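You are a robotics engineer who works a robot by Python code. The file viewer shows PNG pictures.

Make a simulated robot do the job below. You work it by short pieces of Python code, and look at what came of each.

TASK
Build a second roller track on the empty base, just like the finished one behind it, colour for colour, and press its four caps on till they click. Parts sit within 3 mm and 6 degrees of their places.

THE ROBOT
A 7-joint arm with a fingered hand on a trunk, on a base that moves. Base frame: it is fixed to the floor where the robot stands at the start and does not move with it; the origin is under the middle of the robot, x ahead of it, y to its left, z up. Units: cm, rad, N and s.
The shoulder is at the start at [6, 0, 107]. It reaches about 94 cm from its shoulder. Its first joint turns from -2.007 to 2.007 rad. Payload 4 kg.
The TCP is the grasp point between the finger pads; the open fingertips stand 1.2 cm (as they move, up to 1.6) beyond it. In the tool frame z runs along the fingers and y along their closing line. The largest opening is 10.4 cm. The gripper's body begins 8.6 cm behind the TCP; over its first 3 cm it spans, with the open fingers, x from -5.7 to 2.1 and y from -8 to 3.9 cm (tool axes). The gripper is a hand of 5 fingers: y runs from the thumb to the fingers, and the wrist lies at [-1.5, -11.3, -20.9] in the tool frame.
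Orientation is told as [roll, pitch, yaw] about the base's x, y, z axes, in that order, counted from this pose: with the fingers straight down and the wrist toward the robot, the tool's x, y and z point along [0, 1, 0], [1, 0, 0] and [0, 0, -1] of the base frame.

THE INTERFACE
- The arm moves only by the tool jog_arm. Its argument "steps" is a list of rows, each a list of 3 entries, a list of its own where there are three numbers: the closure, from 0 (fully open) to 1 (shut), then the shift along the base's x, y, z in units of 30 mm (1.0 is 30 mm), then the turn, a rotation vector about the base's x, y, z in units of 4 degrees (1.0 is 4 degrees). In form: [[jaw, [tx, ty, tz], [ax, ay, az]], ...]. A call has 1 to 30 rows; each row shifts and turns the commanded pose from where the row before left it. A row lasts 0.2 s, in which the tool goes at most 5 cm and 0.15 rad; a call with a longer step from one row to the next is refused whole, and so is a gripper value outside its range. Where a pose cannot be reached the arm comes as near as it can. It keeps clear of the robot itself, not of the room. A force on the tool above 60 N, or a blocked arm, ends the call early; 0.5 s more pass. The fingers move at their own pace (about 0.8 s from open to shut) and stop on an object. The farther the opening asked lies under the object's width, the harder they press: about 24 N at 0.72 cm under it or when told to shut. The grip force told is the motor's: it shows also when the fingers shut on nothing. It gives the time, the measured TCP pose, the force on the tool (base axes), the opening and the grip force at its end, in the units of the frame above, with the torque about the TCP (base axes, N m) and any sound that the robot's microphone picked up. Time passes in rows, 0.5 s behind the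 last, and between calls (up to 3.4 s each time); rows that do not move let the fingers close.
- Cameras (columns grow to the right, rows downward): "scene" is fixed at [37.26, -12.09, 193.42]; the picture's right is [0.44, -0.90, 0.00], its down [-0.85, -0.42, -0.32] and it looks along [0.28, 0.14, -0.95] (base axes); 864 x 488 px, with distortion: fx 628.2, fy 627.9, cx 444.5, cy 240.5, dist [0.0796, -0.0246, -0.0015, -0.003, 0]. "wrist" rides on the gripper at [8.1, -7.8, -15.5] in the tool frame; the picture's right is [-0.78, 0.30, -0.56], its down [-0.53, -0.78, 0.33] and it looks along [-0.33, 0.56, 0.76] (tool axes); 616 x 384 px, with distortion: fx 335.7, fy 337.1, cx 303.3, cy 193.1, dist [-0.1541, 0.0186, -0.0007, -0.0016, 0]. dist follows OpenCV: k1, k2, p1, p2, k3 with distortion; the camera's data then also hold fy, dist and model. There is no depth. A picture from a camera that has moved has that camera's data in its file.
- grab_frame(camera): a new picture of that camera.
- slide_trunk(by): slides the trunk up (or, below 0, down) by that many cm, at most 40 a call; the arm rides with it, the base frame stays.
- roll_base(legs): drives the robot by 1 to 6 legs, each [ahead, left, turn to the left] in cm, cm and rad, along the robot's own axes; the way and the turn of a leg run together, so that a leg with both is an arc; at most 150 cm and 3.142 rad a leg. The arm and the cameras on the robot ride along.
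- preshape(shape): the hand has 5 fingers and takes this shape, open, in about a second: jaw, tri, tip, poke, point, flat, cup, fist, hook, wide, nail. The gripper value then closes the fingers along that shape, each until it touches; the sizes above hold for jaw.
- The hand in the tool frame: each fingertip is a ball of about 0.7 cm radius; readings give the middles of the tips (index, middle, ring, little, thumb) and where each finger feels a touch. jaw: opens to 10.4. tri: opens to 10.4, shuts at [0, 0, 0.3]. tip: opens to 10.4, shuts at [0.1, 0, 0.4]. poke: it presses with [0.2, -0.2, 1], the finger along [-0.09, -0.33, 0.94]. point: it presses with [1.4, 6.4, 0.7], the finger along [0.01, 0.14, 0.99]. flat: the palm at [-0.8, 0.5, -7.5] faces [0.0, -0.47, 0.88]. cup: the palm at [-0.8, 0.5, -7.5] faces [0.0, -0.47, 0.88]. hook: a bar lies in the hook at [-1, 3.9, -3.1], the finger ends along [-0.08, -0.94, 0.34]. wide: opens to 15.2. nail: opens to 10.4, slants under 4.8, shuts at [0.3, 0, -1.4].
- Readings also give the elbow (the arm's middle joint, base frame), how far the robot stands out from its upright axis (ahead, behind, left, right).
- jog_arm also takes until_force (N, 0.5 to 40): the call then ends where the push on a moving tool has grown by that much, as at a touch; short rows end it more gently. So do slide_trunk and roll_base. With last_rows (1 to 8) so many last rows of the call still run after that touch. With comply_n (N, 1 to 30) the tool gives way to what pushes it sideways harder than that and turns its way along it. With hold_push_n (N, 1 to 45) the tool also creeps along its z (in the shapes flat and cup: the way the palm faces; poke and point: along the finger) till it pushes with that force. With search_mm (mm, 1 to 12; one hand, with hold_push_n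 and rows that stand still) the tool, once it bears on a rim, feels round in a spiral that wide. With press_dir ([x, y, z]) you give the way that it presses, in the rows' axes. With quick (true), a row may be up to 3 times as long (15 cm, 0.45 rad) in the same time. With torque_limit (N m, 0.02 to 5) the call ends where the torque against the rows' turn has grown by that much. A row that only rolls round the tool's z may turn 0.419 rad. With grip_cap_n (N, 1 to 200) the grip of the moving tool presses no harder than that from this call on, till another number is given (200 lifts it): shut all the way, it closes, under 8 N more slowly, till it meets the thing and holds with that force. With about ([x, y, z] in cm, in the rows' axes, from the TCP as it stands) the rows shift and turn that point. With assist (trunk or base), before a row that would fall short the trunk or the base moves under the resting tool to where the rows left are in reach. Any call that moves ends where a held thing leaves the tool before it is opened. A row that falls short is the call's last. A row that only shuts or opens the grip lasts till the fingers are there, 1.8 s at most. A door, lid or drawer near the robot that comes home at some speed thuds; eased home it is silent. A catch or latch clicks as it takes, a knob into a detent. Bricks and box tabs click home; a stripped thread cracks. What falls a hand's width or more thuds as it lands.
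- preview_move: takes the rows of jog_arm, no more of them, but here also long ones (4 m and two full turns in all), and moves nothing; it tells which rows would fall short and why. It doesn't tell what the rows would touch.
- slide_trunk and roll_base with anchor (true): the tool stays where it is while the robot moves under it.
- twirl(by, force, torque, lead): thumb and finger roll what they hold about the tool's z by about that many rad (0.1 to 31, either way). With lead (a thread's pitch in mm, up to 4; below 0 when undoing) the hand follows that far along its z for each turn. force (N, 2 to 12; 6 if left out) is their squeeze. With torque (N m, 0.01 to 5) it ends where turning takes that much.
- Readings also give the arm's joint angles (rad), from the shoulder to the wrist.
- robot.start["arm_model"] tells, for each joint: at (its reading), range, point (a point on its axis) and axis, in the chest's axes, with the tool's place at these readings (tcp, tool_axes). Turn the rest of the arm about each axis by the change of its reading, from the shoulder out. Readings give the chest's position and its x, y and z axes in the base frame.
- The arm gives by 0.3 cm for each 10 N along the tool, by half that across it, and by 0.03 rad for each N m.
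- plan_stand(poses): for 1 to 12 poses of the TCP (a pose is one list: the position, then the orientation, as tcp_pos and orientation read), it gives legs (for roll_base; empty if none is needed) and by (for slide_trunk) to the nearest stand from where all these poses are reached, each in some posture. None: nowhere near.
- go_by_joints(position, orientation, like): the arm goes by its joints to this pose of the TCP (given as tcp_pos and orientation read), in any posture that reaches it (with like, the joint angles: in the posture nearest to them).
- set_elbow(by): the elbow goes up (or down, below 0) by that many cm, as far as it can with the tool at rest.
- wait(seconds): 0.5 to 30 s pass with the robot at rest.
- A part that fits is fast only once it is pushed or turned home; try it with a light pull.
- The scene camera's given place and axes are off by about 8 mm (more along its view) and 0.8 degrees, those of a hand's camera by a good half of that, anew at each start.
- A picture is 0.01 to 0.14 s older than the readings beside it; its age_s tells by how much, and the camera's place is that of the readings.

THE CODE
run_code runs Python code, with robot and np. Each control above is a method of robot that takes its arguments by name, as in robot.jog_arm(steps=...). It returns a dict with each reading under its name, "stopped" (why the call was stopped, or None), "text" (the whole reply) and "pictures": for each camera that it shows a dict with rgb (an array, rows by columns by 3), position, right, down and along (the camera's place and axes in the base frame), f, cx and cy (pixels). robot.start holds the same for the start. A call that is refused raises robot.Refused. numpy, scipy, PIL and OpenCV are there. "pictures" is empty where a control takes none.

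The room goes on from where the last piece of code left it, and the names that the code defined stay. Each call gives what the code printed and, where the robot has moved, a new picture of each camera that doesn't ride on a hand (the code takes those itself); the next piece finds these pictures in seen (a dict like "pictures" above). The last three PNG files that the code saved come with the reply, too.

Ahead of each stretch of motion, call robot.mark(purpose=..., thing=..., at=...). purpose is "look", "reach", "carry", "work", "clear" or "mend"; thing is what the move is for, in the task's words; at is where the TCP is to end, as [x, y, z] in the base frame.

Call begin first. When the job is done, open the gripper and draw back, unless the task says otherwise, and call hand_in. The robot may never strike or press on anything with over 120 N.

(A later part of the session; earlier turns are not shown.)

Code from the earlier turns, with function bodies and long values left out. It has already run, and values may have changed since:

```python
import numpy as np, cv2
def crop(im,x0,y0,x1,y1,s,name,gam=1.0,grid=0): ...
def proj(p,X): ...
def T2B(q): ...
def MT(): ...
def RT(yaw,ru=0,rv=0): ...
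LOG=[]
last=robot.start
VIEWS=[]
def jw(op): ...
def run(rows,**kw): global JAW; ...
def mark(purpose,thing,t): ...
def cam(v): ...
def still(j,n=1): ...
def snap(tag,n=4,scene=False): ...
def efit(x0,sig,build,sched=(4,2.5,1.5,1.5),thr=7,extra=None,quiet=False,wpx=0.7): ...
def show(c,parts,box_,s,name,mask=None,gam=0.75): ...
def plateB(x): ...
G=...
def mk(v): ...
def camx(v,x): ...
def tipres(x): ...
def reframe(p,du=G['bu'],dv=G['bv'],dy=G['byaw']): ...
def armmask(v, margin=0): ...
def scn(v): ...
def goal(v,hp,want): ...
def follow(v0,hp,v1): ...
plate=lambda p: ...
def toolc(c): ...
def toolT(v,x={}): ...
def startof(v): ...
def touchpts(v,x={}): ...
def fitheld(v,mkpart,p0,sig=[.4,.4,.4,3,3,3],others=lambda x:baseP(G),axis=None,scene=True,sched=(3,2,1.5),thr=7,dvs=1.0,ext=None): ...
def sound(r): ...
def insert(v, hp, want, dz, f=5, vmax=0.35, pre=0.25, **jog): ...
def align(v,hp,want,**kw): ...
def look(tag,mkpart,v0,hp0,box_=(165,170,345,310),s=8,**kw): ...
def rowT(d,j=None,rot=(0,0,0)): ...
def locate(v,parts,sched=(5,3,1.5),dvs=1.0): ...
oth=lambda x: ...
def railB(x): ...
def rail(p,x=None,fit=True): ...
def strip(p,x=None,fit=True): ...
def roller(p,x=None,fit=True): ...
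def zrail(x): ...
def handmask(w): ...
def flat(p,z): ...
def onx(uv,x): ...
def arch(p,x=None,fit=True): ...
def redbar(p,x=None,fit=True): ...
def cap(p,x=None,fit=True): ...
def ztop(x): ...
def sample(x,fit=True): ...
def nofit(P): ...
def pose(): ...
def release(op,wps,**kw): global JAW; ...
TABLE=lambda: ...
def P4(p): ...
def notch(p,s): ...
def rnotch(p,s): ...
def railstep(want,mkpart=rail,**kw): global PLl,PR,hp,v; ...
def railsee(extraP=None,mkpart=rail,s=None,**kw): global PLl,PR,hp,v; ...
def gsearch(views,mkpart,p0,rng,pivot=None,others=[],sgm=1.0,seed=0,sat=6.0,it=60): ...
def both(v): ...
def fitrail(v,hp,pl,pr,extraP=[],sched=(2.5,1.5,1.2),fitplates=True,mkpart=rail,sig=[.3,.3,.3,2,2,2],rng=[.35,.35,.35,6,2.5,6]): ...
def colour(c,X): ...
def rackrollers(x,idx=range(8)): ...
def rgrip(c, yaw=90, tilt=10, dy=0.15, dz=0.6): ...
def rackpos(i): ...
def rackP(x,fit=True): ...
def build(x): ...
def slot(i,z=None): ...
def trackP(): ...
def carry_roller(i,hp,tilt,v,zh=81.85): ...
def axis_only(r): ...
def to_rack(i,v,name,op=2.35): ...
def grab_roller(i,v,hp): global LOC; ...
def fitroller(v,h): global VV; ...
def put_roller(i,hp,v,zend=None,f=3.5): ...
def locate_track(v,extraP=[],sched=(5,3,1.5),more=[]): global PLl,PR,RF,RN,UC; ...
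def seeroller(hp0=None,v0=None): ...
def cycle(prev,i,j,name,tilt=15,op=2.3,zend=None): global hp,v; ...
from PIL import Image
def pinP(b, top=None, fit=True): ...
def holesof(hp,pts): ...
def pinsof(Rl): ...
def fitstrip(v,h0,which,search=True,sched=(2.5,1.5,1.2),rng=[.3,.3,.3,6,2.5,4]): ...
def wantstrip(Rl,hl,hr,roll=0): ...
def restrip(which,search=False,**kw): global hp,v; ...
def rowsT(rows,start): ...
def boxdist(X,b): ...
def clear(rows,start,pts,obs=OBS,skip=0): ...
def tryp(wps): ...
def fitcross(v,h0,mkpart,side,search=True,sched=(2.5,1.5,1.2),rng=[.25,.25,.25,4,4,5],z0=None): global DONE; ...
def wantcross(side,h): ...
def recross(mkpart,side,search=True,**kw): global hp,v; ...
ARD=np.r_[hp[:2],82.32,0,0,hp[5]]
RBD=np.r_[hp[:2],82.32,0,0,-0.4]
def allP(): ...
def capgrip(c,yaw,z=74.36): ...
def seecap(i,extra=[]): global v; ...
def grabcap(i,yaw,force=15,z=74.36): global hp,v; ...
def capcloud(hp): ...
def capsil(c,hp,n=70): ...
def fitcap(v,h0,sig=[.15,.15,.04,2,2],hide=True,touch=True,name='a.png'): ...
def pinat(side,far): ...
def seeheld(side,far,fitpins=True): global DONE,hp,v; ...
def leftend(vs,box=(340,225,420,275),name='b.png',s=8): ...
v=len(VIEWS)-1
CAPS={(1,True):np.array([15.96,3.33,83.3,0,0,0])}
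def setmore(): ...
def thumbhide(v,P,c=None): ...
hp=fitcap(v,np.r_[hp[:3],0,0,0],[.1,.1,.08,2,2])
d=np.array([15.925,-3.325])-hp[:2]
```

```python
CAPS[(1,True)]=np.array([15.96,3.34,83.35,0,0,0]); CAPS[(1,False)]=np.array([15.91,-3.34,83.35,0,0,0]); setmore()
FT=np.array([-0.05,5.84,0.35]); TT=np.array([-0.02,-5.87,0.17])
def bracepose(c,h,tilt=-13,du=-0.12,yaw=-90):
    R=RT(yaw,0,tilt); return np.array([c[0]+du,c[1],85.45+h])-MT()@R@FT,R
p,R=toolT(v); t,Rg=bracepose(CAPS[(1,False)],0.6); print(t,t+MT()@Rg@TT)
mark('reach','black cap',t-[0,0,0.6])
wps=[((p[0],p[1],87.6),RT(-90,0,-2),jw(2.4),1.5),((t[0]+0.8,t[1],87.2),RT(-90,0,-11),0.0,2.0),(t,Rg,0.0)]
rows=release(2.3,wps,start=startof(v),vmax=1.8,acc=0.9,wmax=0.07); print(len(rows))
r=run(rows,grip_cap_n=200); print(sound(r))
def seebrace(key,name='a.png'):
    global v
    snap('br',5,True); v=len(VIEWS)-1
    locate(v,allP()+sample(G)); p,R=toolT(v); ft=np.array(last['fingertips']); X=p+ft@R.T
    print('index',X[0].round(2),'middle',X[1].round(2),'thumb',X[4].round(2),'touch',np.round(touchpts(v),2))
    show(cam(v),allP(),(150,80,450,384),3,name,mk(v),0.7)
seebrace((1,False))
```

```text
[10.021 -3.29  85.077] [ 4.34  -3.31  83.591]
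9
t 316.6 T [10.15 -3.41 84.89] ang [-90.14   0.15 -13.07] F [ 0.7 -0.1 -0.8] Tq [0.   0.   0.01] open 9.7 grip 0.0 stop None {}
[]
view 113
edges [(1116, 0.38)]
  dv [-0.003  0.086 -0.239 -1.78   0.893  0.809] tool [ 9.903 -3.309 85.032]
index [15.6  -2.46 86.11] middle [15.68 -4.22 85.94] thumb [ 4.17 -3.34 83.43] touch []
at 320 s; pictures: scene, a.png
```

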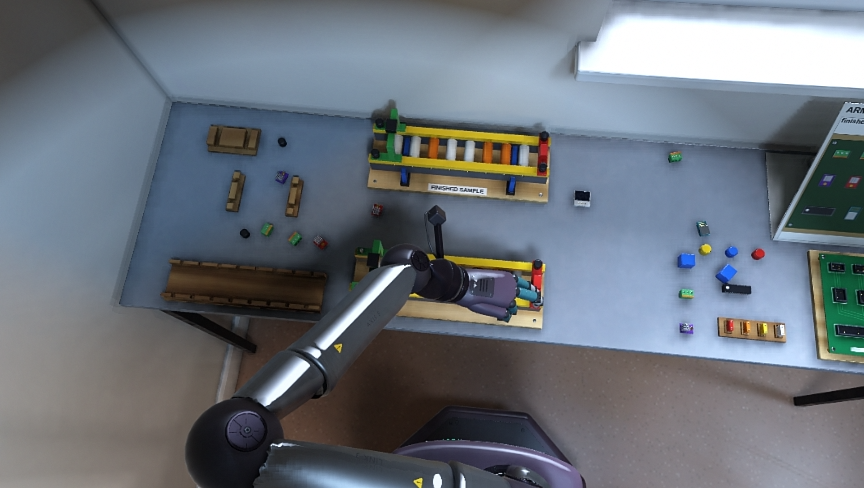

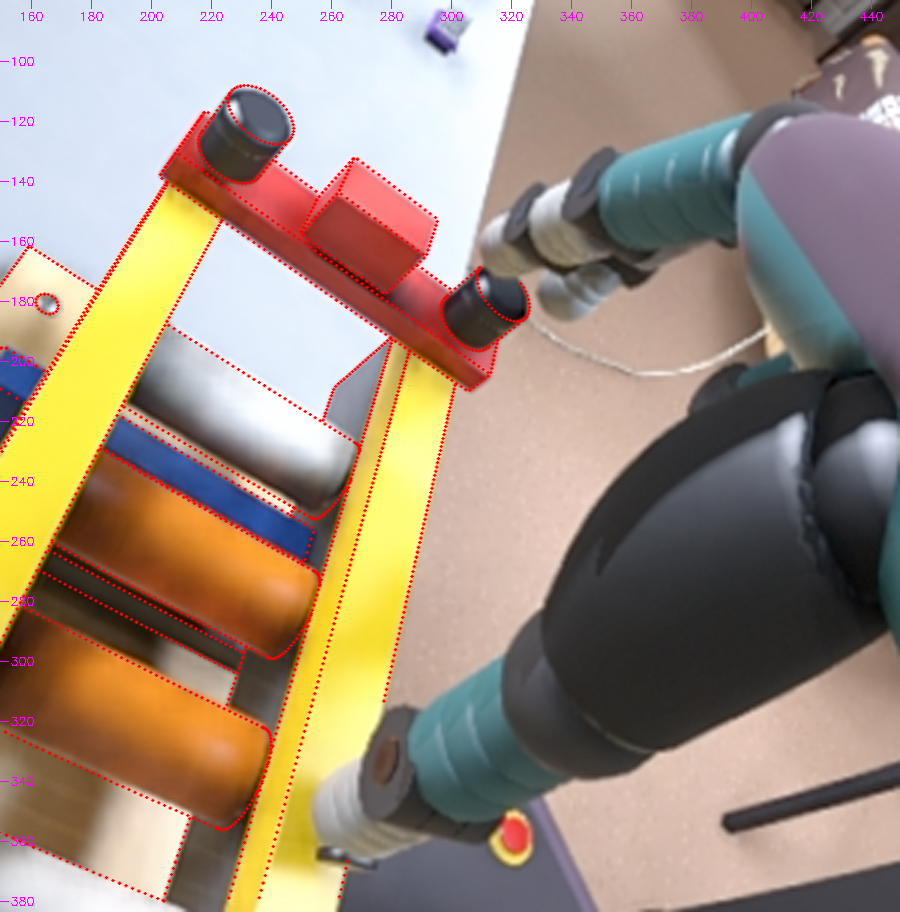

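```python
mark('work','black cap',toolT(v)[0]+[0.15,0,-1.2])
r=run([rowT((0.15,0.05,-0.2))]+[rowT((0,0,-0.12))]*5+still(0.0,2),until_force=6); print(sound(r))
seebrace((1,False))
```

```text
t 322.6 T [10.3  -3.34 84.46] ang [-90.14   0.16 -12.74] F [-0.3 -1.   1.5] Tq [-0.02  0.12  0.04] open 9.59 grip 0.1 stop stopped in row 6: the force on the tool changed by as much as was asked; the commanded pose now lies on the row's line, as far along as the tool got {'touch': [None, None, None, None, [0.19, -6.63, 0.69]]}
["stopped in row 6: the force on the tool changed by as much as was asked; the commanded pose now lies on the row's line, as far along as the tool got"]
view 114
edges [(1102, 0.39)]
  dv [-0.057  0.117 -0.268 -0.837 -1.064  0.959] tool [10.032 -3.264 84.653]
index [15.73 -2.41 85.71] middle [15.88 -4.2  85.67] thumb [ 4.2  -3.25 83.19] touch [[ 3.72 -3.06 82.51]]
at 326 s; pictures: scene, a.png
```

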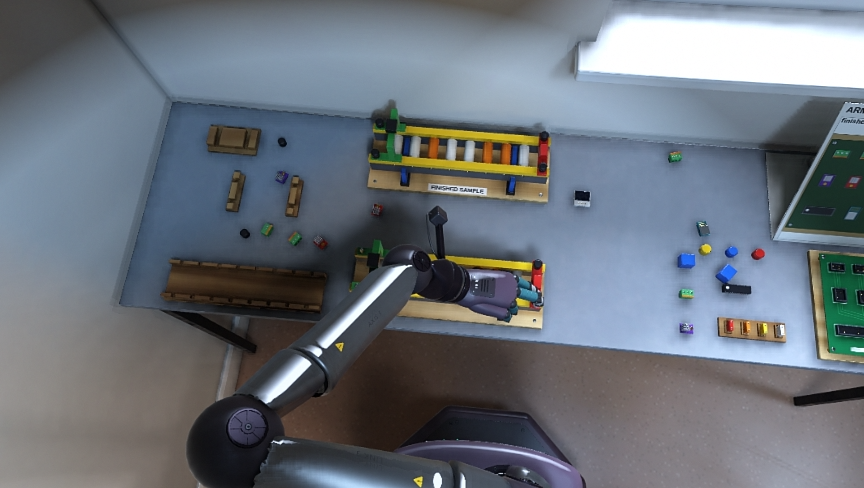

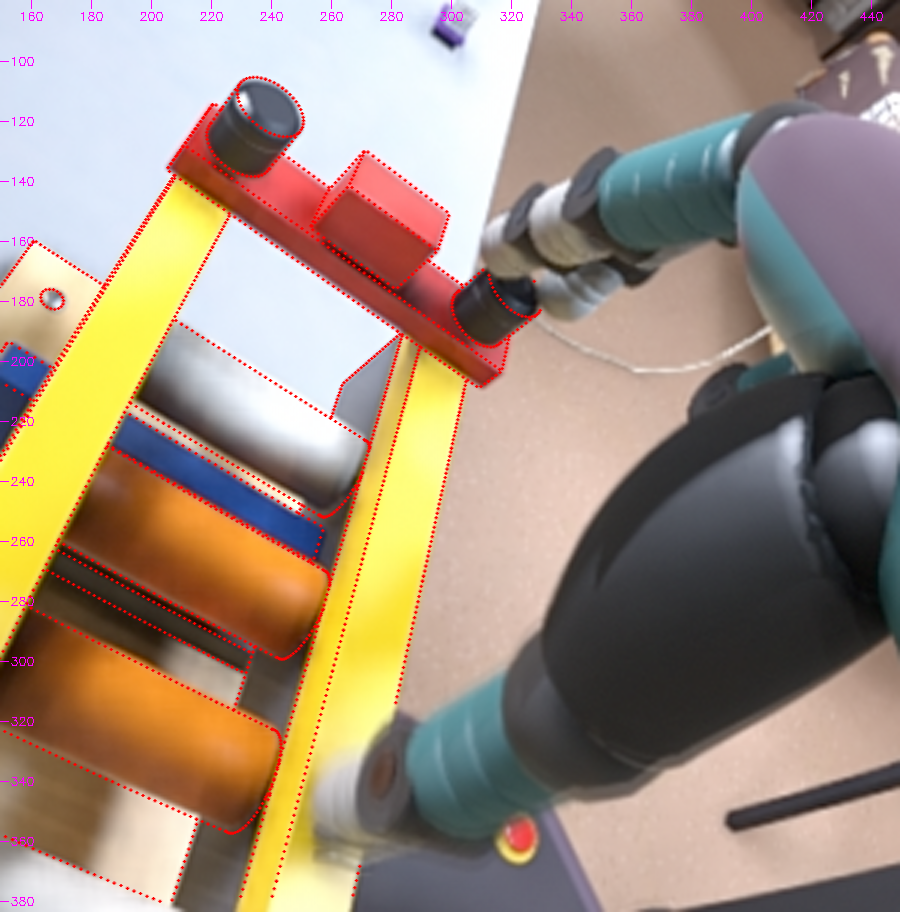

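```python
def split():
    F=MT()@np.array(last.get('mean force') or last['force']); T=MT()@np.array(last['ft_torque']); print('F',F.round(1),'Tv',T[1].round(2),'fingers ~%.1f thumb ~%.1f'%((F[2]-T[1]/0.057)/2,(F[2]+T[1]/0.057)/2))
r=run([rowT((0.0,-0.02,-0.1),rot=(0,0.9,0))]*2+[rowT((0,0,-0.12))]*4+still(0.0,2),until_force=25); print(sound(r)); split()
seebrace((1,False)); leftend([113,v])
```

```text
t 330.8 T [10.25 -3.34 84.39] ang [-90.21   0.15 -11.39] F [-0.4 -0.1 14.7] Tq [ 0.02 -0.1  -0.03] open 9.16 grip 0.0 stop None {'mean force': [0.29, 0.54, 14.43], 'touch': [[0.63, 5.71, 0.63], [-0.49, 6.02, 0.9], None, None, [0.47, -6.27, 0.82]]}
[]
F [-0.4  0.5 14.4] Tv -0.1 fingers ~8.1 thumb ~6.3
view 115
edges [(1004, 0.41)]
  dv [-0.061  0.056 -0.251  0.545 -3.414  1.356] tool [10.144 -3.24  84.525]
index [15.86 -2.38 85.45] middle [15.97 -4.13 85.32] thumb [ 4.74 -3.12 83.34] touch [[15.86 -2.61 85.05]
 [16.22 -3.73 84.85]
 [ 4.17 -2.76 82.46]]
at 335 s; pictures: scene, a.png, b.png
```

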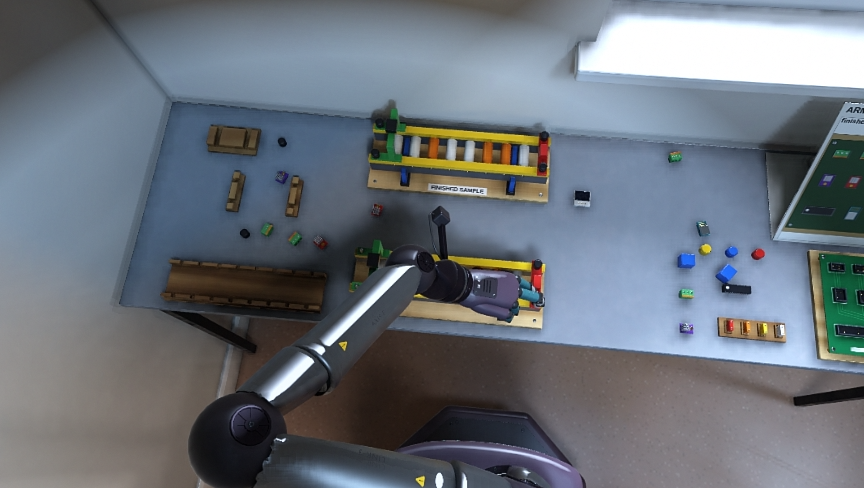

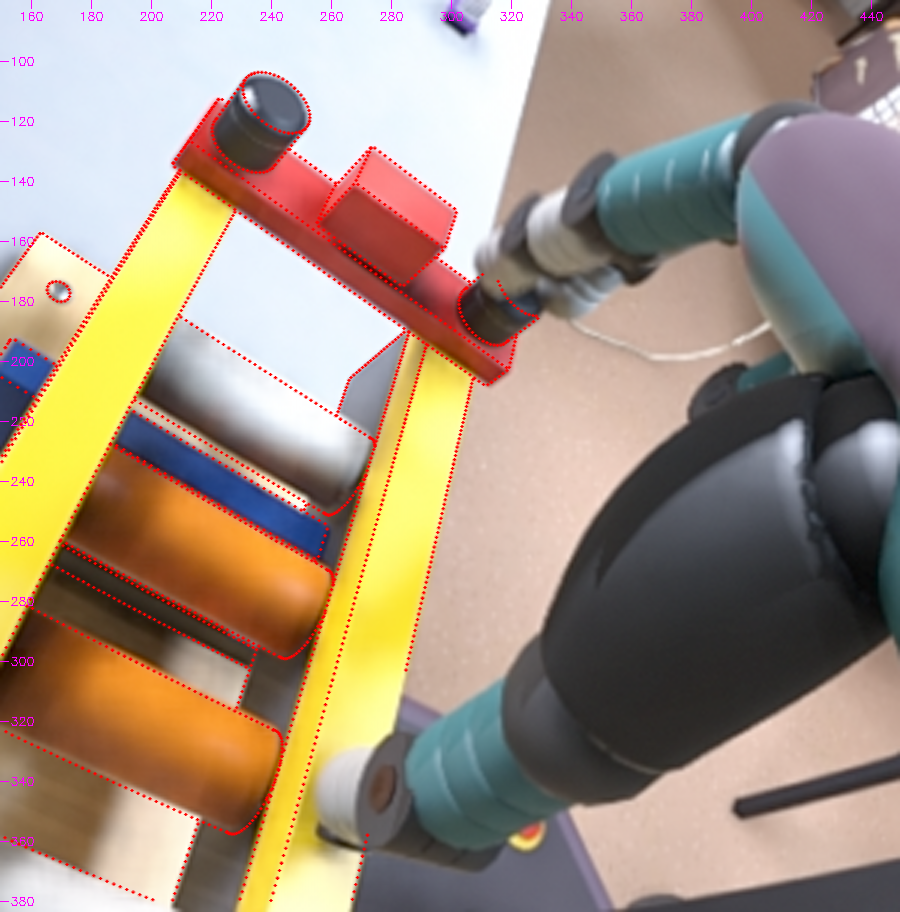

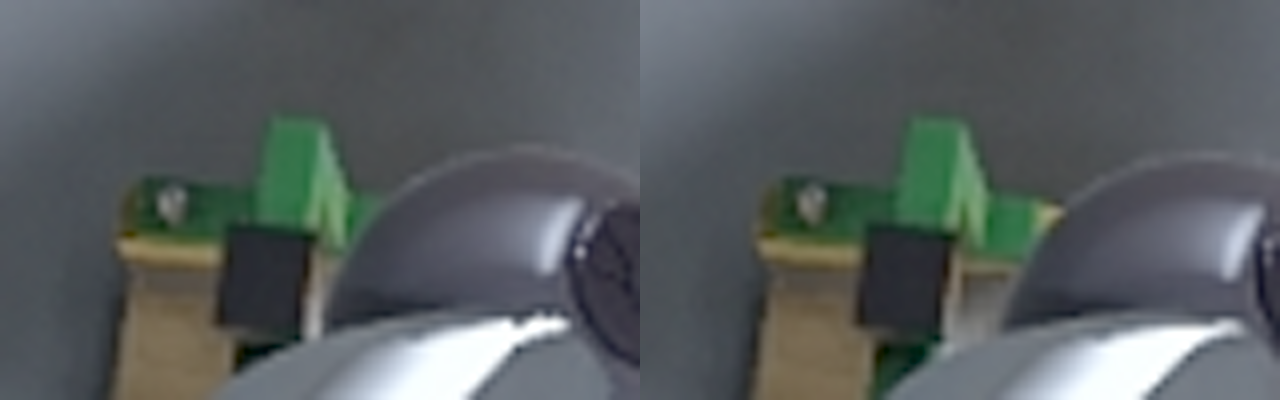

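```python
r=run([rowT((0.0,-0.02,-0.09),rot=(0,0.38,0))]*3+still(0.0,2),until_force=15); print(sound(r)); split()
seebrace((1,False)); leftend([113,v])
```

```text
t 338.1 T [10.34 -3.29 84.38] ang [-89.69   0.61 -11.14] F [-0.1  1.  21.1] Tq [ 0.08 -0.3   0.09] open 9.1 grip 0.1 stop None {'mean force': [0.96, -0.36, 21.37], 'touch': [[0.59, 5.48, 0.77], [-0.59, 5.81, 0.81], None, None, [0.5, -6.35, 0.82]]}
[]
F [ 0.7  0.8 21.4] Tv -0.3 fingers ~13.3 thumb ~8.1
view 116
edges [(1079, 0.42)]
  dv [-0.11  -0.032 -0.338 -3.35  -0.3    2.034] tool [10.154 -3.256 84.463]
index [15.55 -2.24 85.11] middle [16.   -4.11 85.2 ] thumb [ 4.74 -3.16 83.32] touch [[15.68 -2.63 84.77]
 [16.02 -3.81 84.78]
 [ 4.08 -2.78 82.44]]
at 342 s; pictures: scene, a.png, b.png
```

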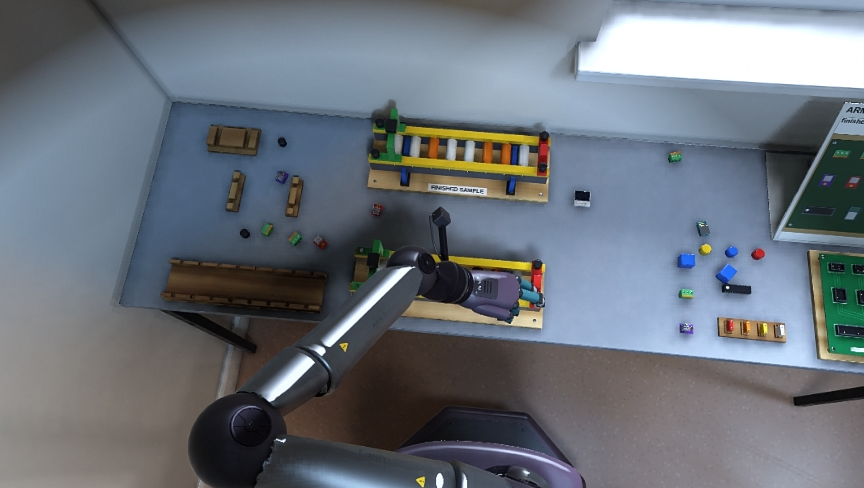

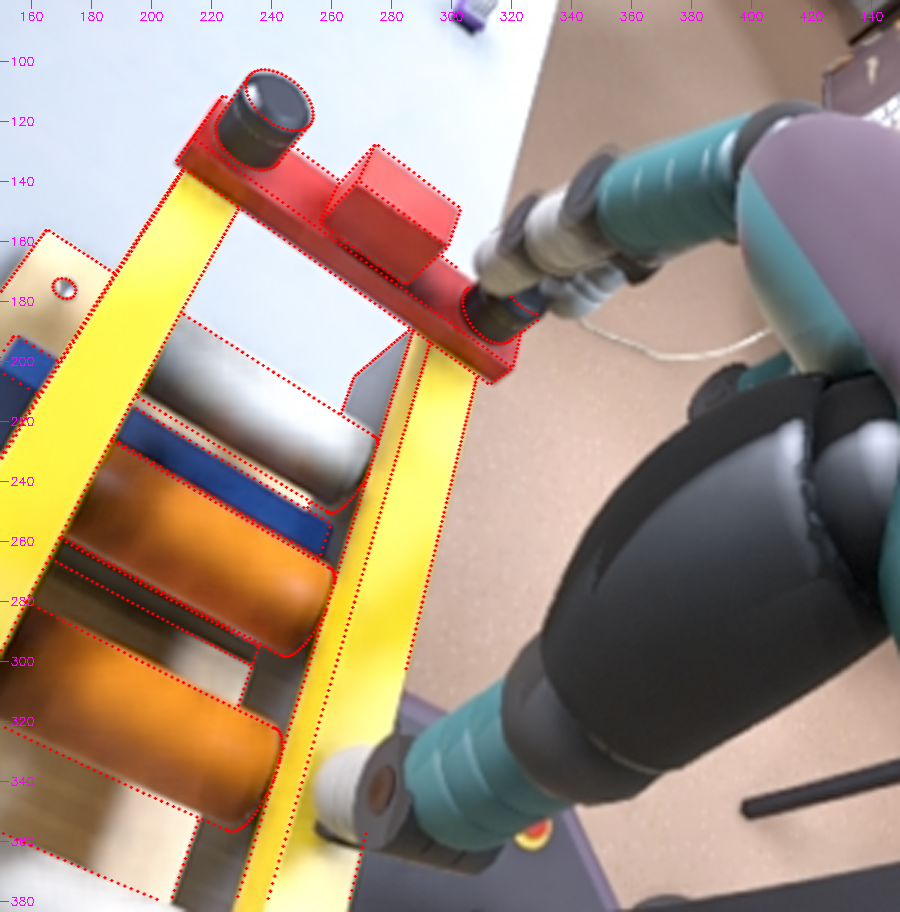

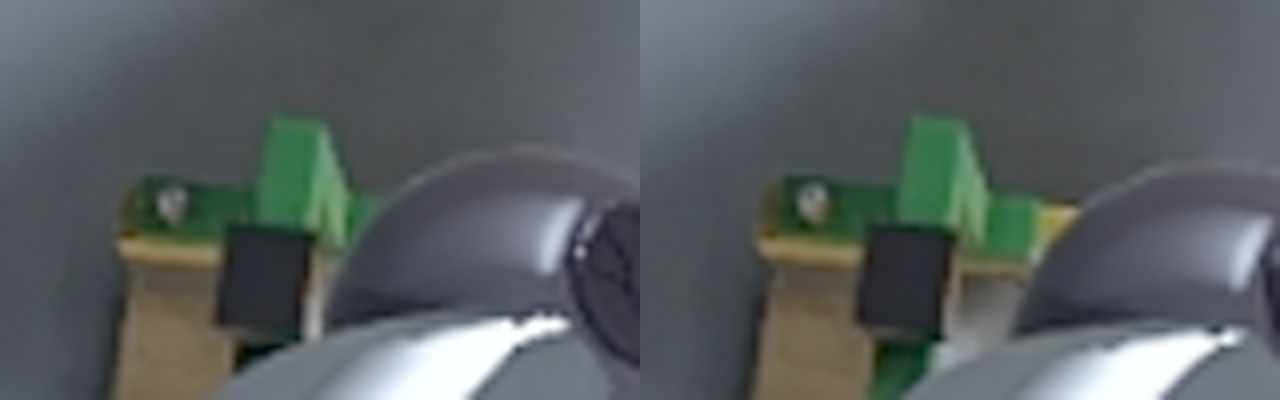

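```python
print(last['text'][:700])
ims=[]
for k in (113,115,116):
    uv=proj(cam(k),T2B([15.91,-3.34,83.8]))[0].astype(int)
    show(cam(k),[redbar(RBD),cap(CAPS[(1,False)])],(uv[0]-25,uv[1]-25,uv[0]+25,uv[1]+30),12,'t.png',None,0.5); ims.append(np.array(Image.open('t.png')))
import os; os.remove('t.png'); Image.fromarray(np.hstack(ims)).save('a.png')
```

```text
clock: 338.1
tcp_pos: [64.96, -9.97, 84.38]
orientation: [0.009, -0.195, -1.213]
force: [0.9, 0.4, 21.1]
mean force: [0.96, -0.36, 21.37]
ft_torque: [-0.25, -0.18, 0.09]
opening: 9.1
finger_force: 0.1
shape: tri
fingertips: [[0.98, 5.43, 0.41], [-0.89, 5.87, 0.39], [-2.54, -0.65, -5.53], [-3.66, -0.81, -6.22], [0.12, -5.53, 0.08]]
touch: [[0.59, 5.48, 0.77], [-0.59, 5.81, 0.81], -, -, [0.5, -6.35, 0.82]]
joint angles: [-1.344, 1.143, -1.115, 2.028, 0.274, 0.829, 1.749]
elbow: [29.01, 7.75, 121.52]
joints allow a turn about the tool's z of: [2.269, -6.283]
trunk travel left (down, up): [-65.1, 33.9]
robot x, y, heading: [27.48, -25.84, 0.353]
stands out: [43.9, 27.6, 39.4, 27.6]
chest positio
at 342 s; pictures: a.png
```

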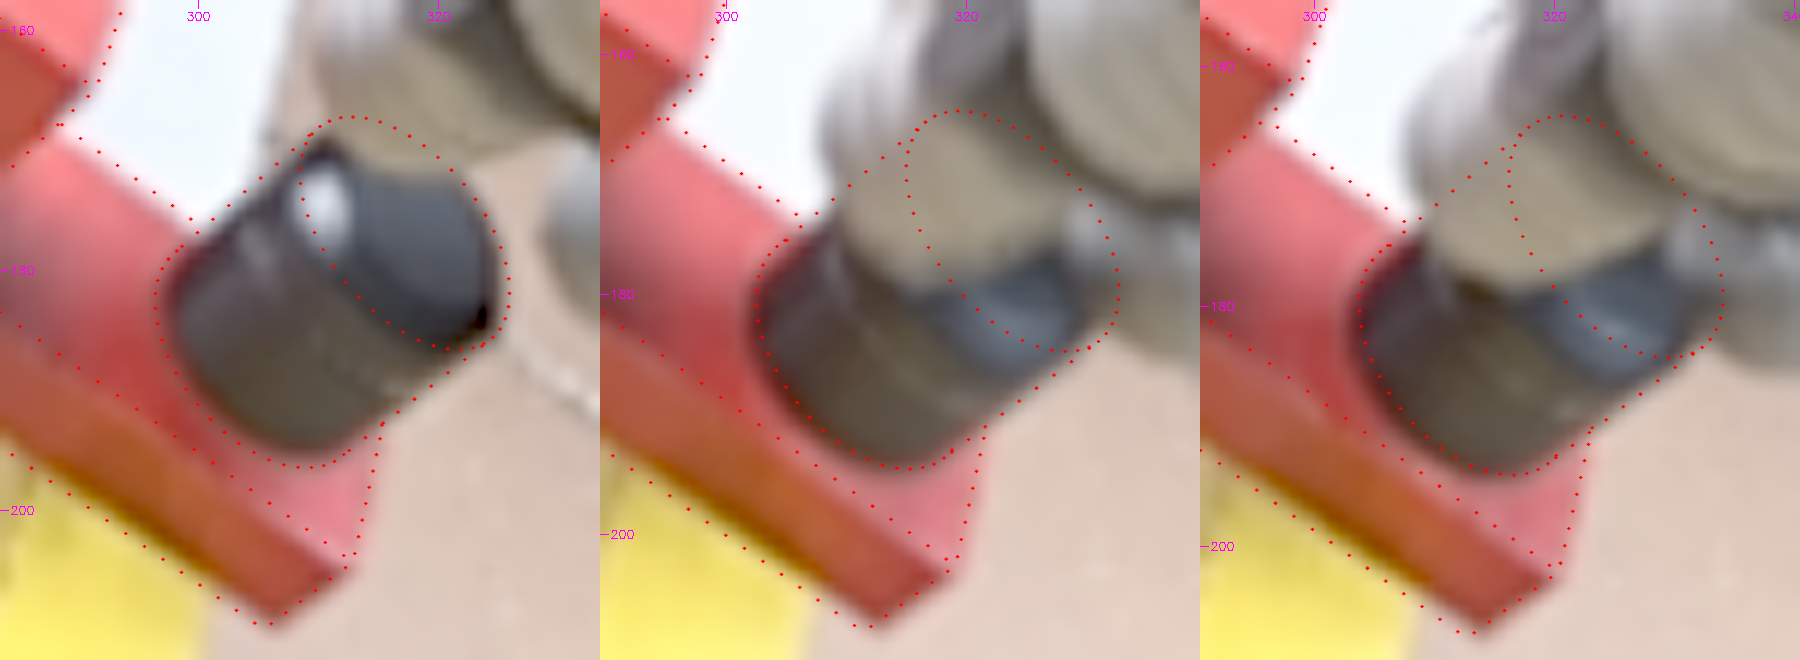

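```python
r=run([rowT((0.0,-0.02,-0.09),rot=(0,0.38,0))]*3+still(0.0,2),until_force=15); print(sound(r)); split()
seebrace((1,False)); leftend([113,v])
def capzoom(vs,key,name='a.png'):
    ims=[]
    for k in vs:
        c0=CAPS[key]; uv=proj(cam(k),T2B([c0[0],c0[1],83.8]))[0].astype(int)
        show(cam(k),[redbar(RBD),arch(ARD),cap(np.r_[c0[:2],83.35,0,0,0])],(uv[0]-25,uv[1]-25,uv[0]+25,uv[1]+30),12,'t.png',None,0.5); ims.append(np.array(Image.open('t.png')))
    os.remove('t.png'); Image.fromarray(np.hstack(ims)).save(name)
capzoom([113,116,v],(1,False),'c.png')
```

```text
t 345.2 T [10.42 -3.47 84.24] ang [-89.74   0.55 -10.36] F [ 1.1  1.8 26.5] Tq [ 0.1  -0.66  0.12] open 9.05 grip 0.0 stop None {'mean force': [2.26, -0.12, 25.86], 'touch': [[0.66, 5.62, 0.77], [-0.45, 5.9, 0.81], None, None, [0.6, -6.3, 0.77]]}
[]
F [ 0.9  2.1 25.9] Tv -0.66 fingers ~18.8 thumb ~7.1
view 117
edges [(1196, 0.44)]
  dv [-0.057  0.124 -0.242 -5.065 -0.147  1.554] tool [10.273 -3.33  84.361]
index [15.73 -2.49 84.98] middle [16.23 -4.18 85.03] thumb [ 4.7  -3.14 83.22] touch [[15.93 -2.63 84.64]
 [16.22 -3.73 84.64]
 [ 4.22 -2.76 82.45]]
at 349 s; pictures: scene, a.png, b.png, c.png
```

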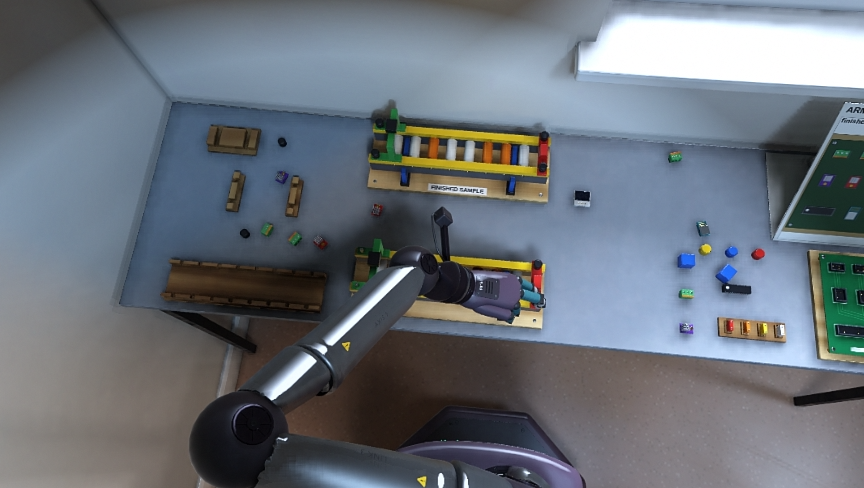

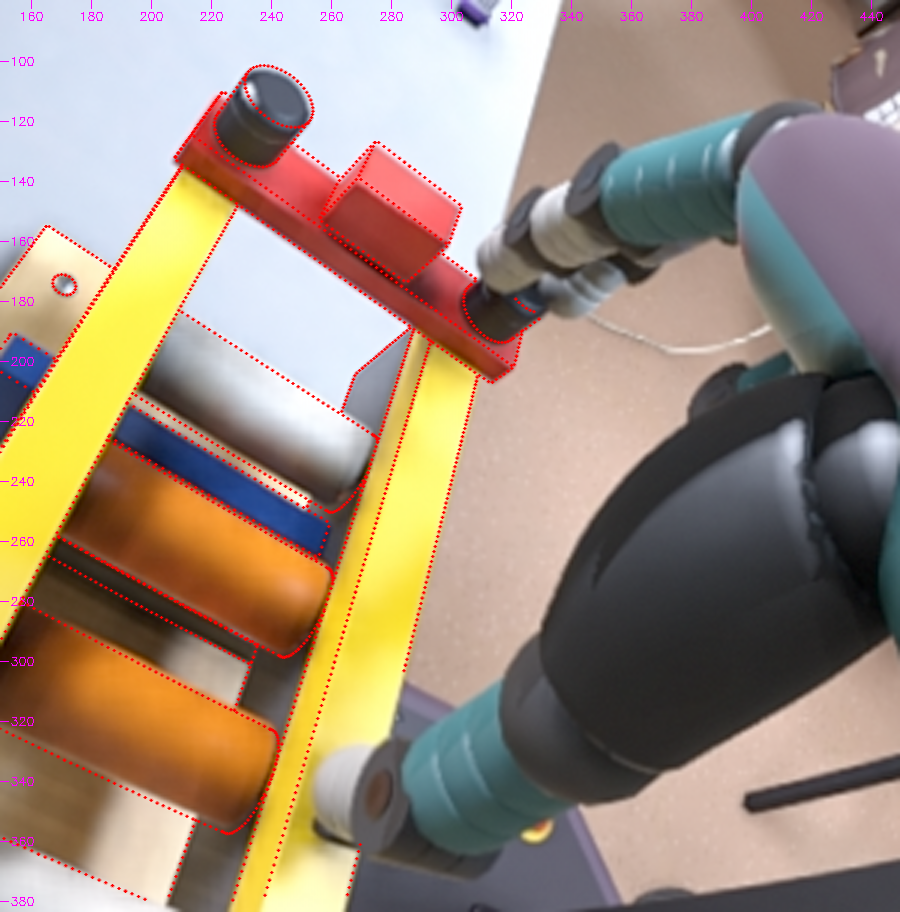

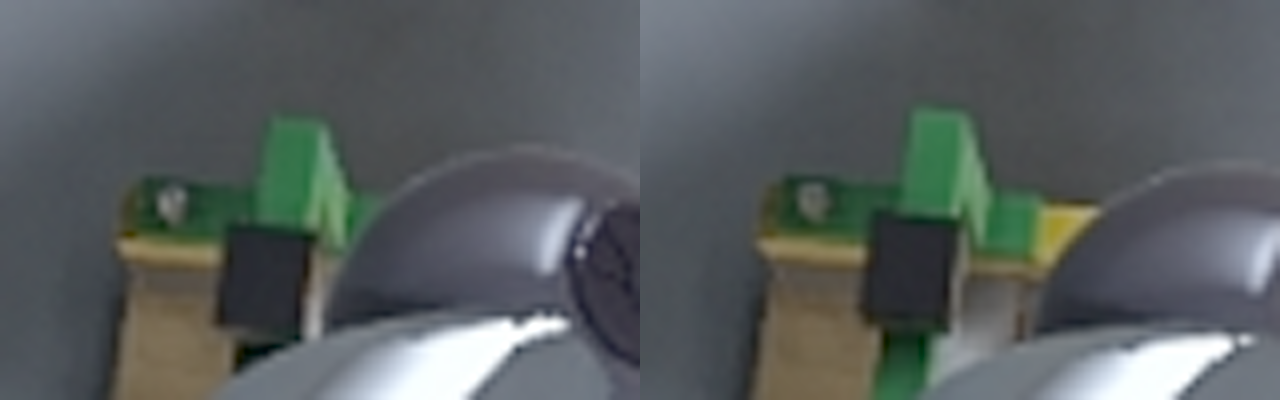

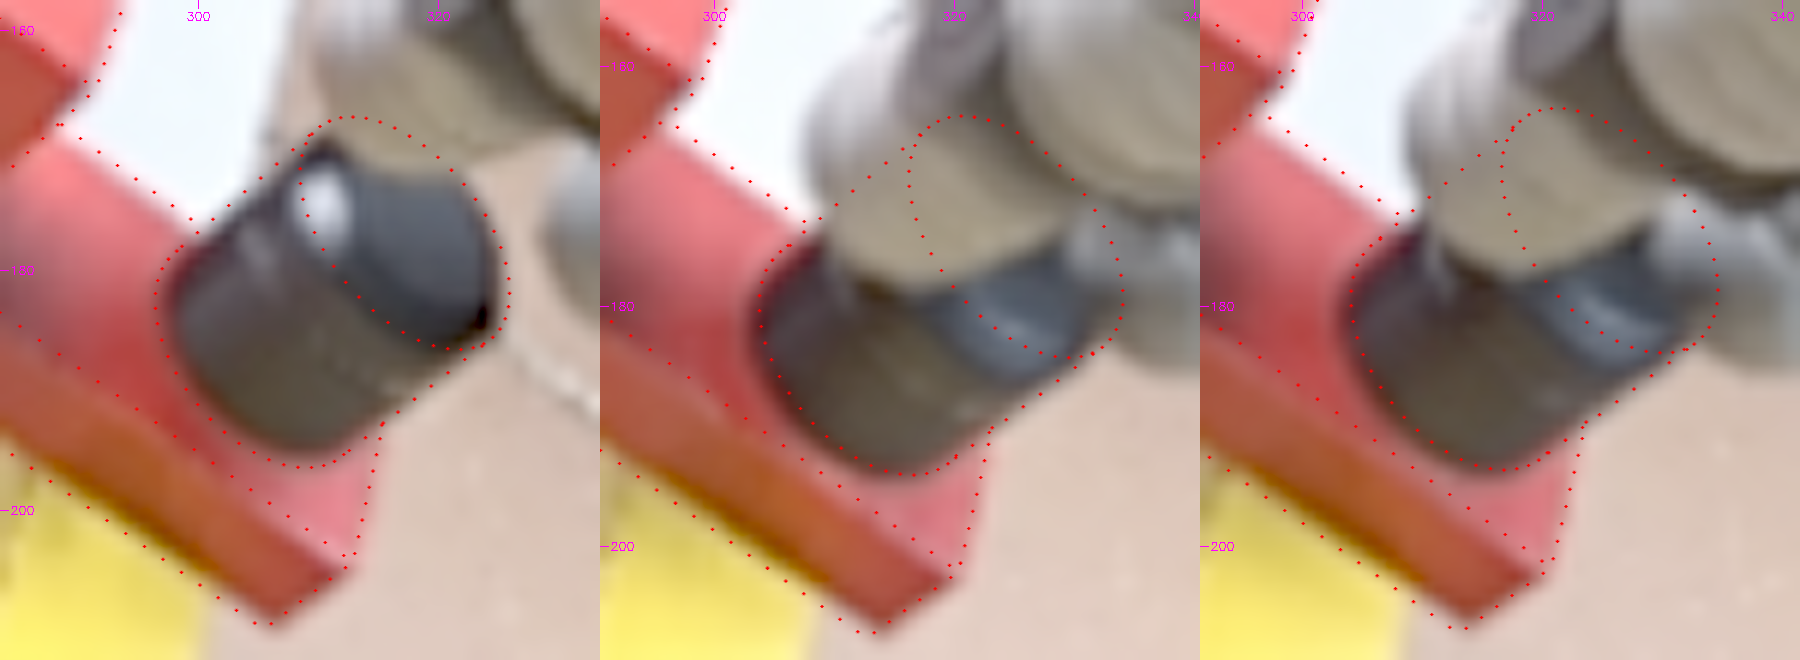

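```python
g=robot.grab_frame(camera='wrist'); print({k:v for k,v in g.items() if k!='pictures'})
print(set(k for r in LOG for k in r))
for k in (113,114,115,116,117):
    x=efit({'b':RBD.copy()},{'b':[.1,.1,.01,.3,.3,.5]},lambda x:[(cam(k),nofit([cap(c) for c in CAPS.values()])+[redbar(x['b'])],mk(k))],sched=(2,1.5),quiet=True)
    print(k,x['b'].round(3))
    for s in (1,-1):
        hl=holesof(x['b'],[(0,3.3*s,1.0)])[0]; h=fitcap(k,np.r_[hl,0,0,0],[.02,.02,.2,.3,.3],hide=False,name='c.png')
capzoom([113,115,117],(1,True),'b.png')
```

```text
{'stopped': None, 'text': 'taken', 'taken': ''}
{'robot x, y, heading', 'elbow', 'mean force', 'opening', 'stopped in row 7', 'stands out', 'chest position', 'stopped in row 10', 'stopped in row 6', 'chest axes', 'stopped in row 4', 'clock', 'joint angles', 'stopped', 'fingertips', 'tcp_pos', 'orientation', 'text', 'finger_force', "joints allow a turn about the tool's z of", 'shape', 'force', 'trunk travel left (down, up)', 'stopped in row 5', 'ft_torque', 'touch'}
113 [15.939 -0.027 82.327 -0.062 -0.11  -0.722]
cap [15.987  3.333 83.308 -0.099 -0.003  0.   ] n 68 mean 0.05 sd 0.18 in tool [6.644 5.524 3.071]
cap [15.899 -3.341 83.409 -0.01   0.015  0.   ] n 62 mean 0.19 sd 0.20 in tool [-0.03   5.473  2.939]
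114 [15.941 -0.031 82.328 -0.008 -0.115 -0.685]
cap [15.987  3.331 83.315 -0.083  0.01   0.   ] n 70 mean 0.07 sd 0.18 in tool [6.599 5.498 2.643]
cap [15.911 -3.325 83.359  0.015  0.     0.   ] n 59 mean 0.20 sd 0.22 in tool [-0.057  5.445  2.568]
115 [15.933 -0.027 82.328  0.047 -0.172 -0.794]
cap [15.985  3.334 83.32  -0.094  0.011  0.   ] n 70 mean 0.06 sd 0.17 in tool [6.57  5.478 2.369]
cap [15.886 -3.331 83.274 -0.004 -0.001  0.   ] n 48 mean 0.15 sd 0.40 in tool [-0.094  5.374  2.377]
116 [15.934 -0.027 82.328 -0.087 -0.187 -0.34 ]
cap [15.962  3.34  83.342 -0.119  0.012  0.   ] n 70 mean 0.09 sd 0.18 in tool [6.547 5.519 2.276]
cap [15.903 -3.342 83.245  0.028 -0.046  0.   ] n 44 mean 0.07 sd 0.25 in tool [-0.135  5.408  2.3  ]
117 [15.902 -0.033 82.325 -0.008 -0.185 -0.31 ]
cap [15.928  3.336 83.328 -0.097  0.017  0.   ] n 70 mean 0.08 sd 0.19 in tool [6.61  5.414 2.116]
cap [15.883 -3.333 83.263  0.004  0.007  0.   ] n 46 mean 0.10 sd 0.36 in tool [-0.059  5.314  2.107]
at 351 s; pictures: c.png, b.png
```

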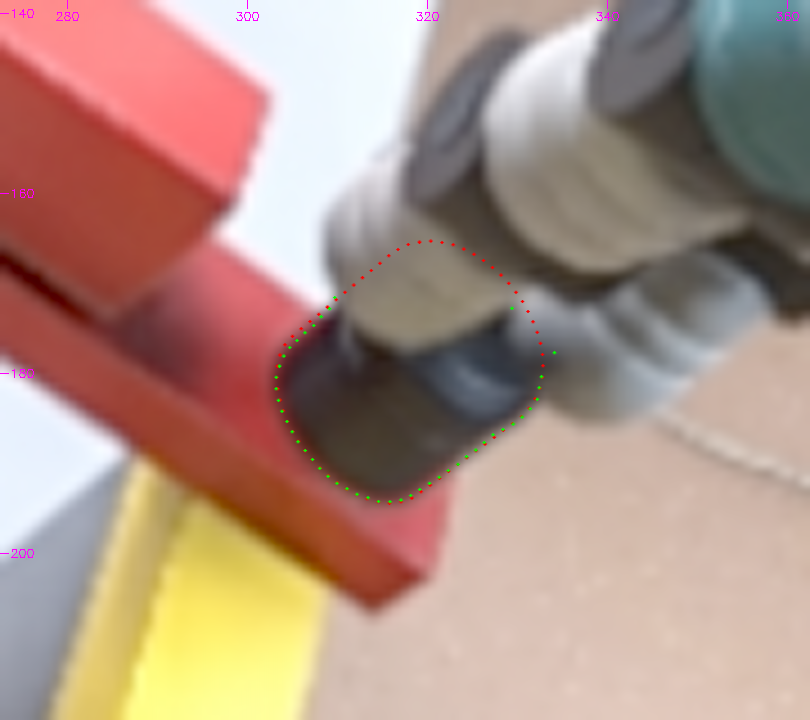

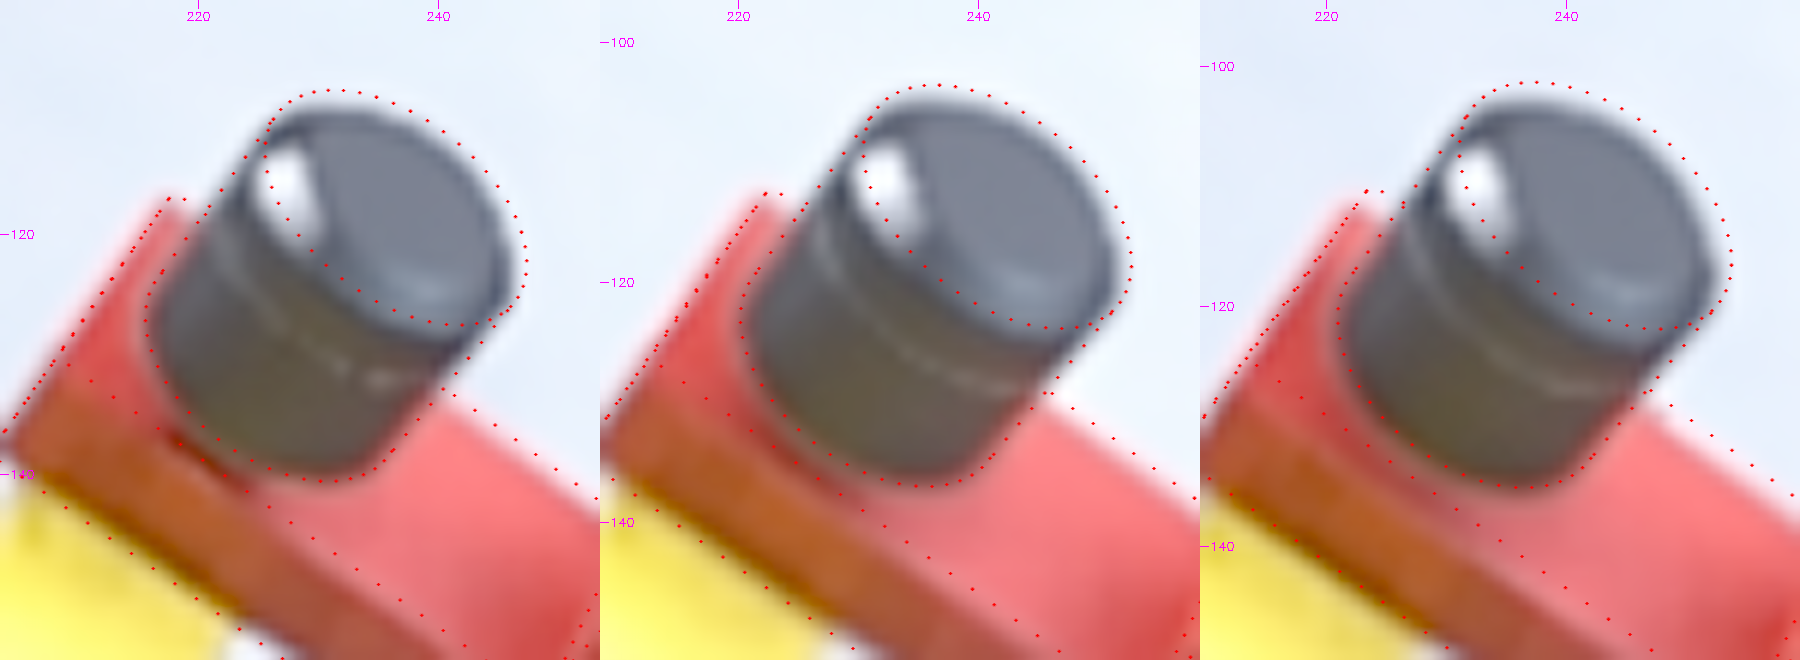

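```python
r=run([rowT((-0.01,0.0,-0.11),rot=(0,-0.05,0))]*4+still(0.0,2),until_force=16); print(sound(r)); split(); print([k for k in r if k not in LOG[-2]])
seebrace((1,False)); leftend([113,v])
capzoom([113,117,v],(1,False),'c.png')
```

```text
t 354.5 T [10.44 -3.45 84.21] ang [-89.95   0.45 -10.69] F [ 1.2  2.  37.3] Tq [ 0.11 -0.51 -0.02] open 9.06 grip 0.1 stop None {'mean force': [2.61, -0.32, 36.97], 'touch': [[0.67, 5.58, 0.74], [-0.53, 5.83, 0.76], None, None, [0.47, -6.26, 0.81]]}
[]
F [ 1.2  2.3 37. ] Tv -0.51 fingers ~23.0 thumb ~14.0
['pictures']
view 118
edges [(1111, 0.48)]
  dv [-0.019  0.008 -0.331 -1.433  1.595  2.089] tool [10.267 -3.284 84.384]
index [15.72 -2.33 85.04] middle [16.11 -4.21 85.11] thumb [ 4.75 -3.28 83.18] touch [[15.88 -2.59 84.71]
 [16.14 -3.79 84.73]
 [ 4.27 -2.83 82.42]]
at 358 s; pictures: scene, a.png, b.png, c.png
```

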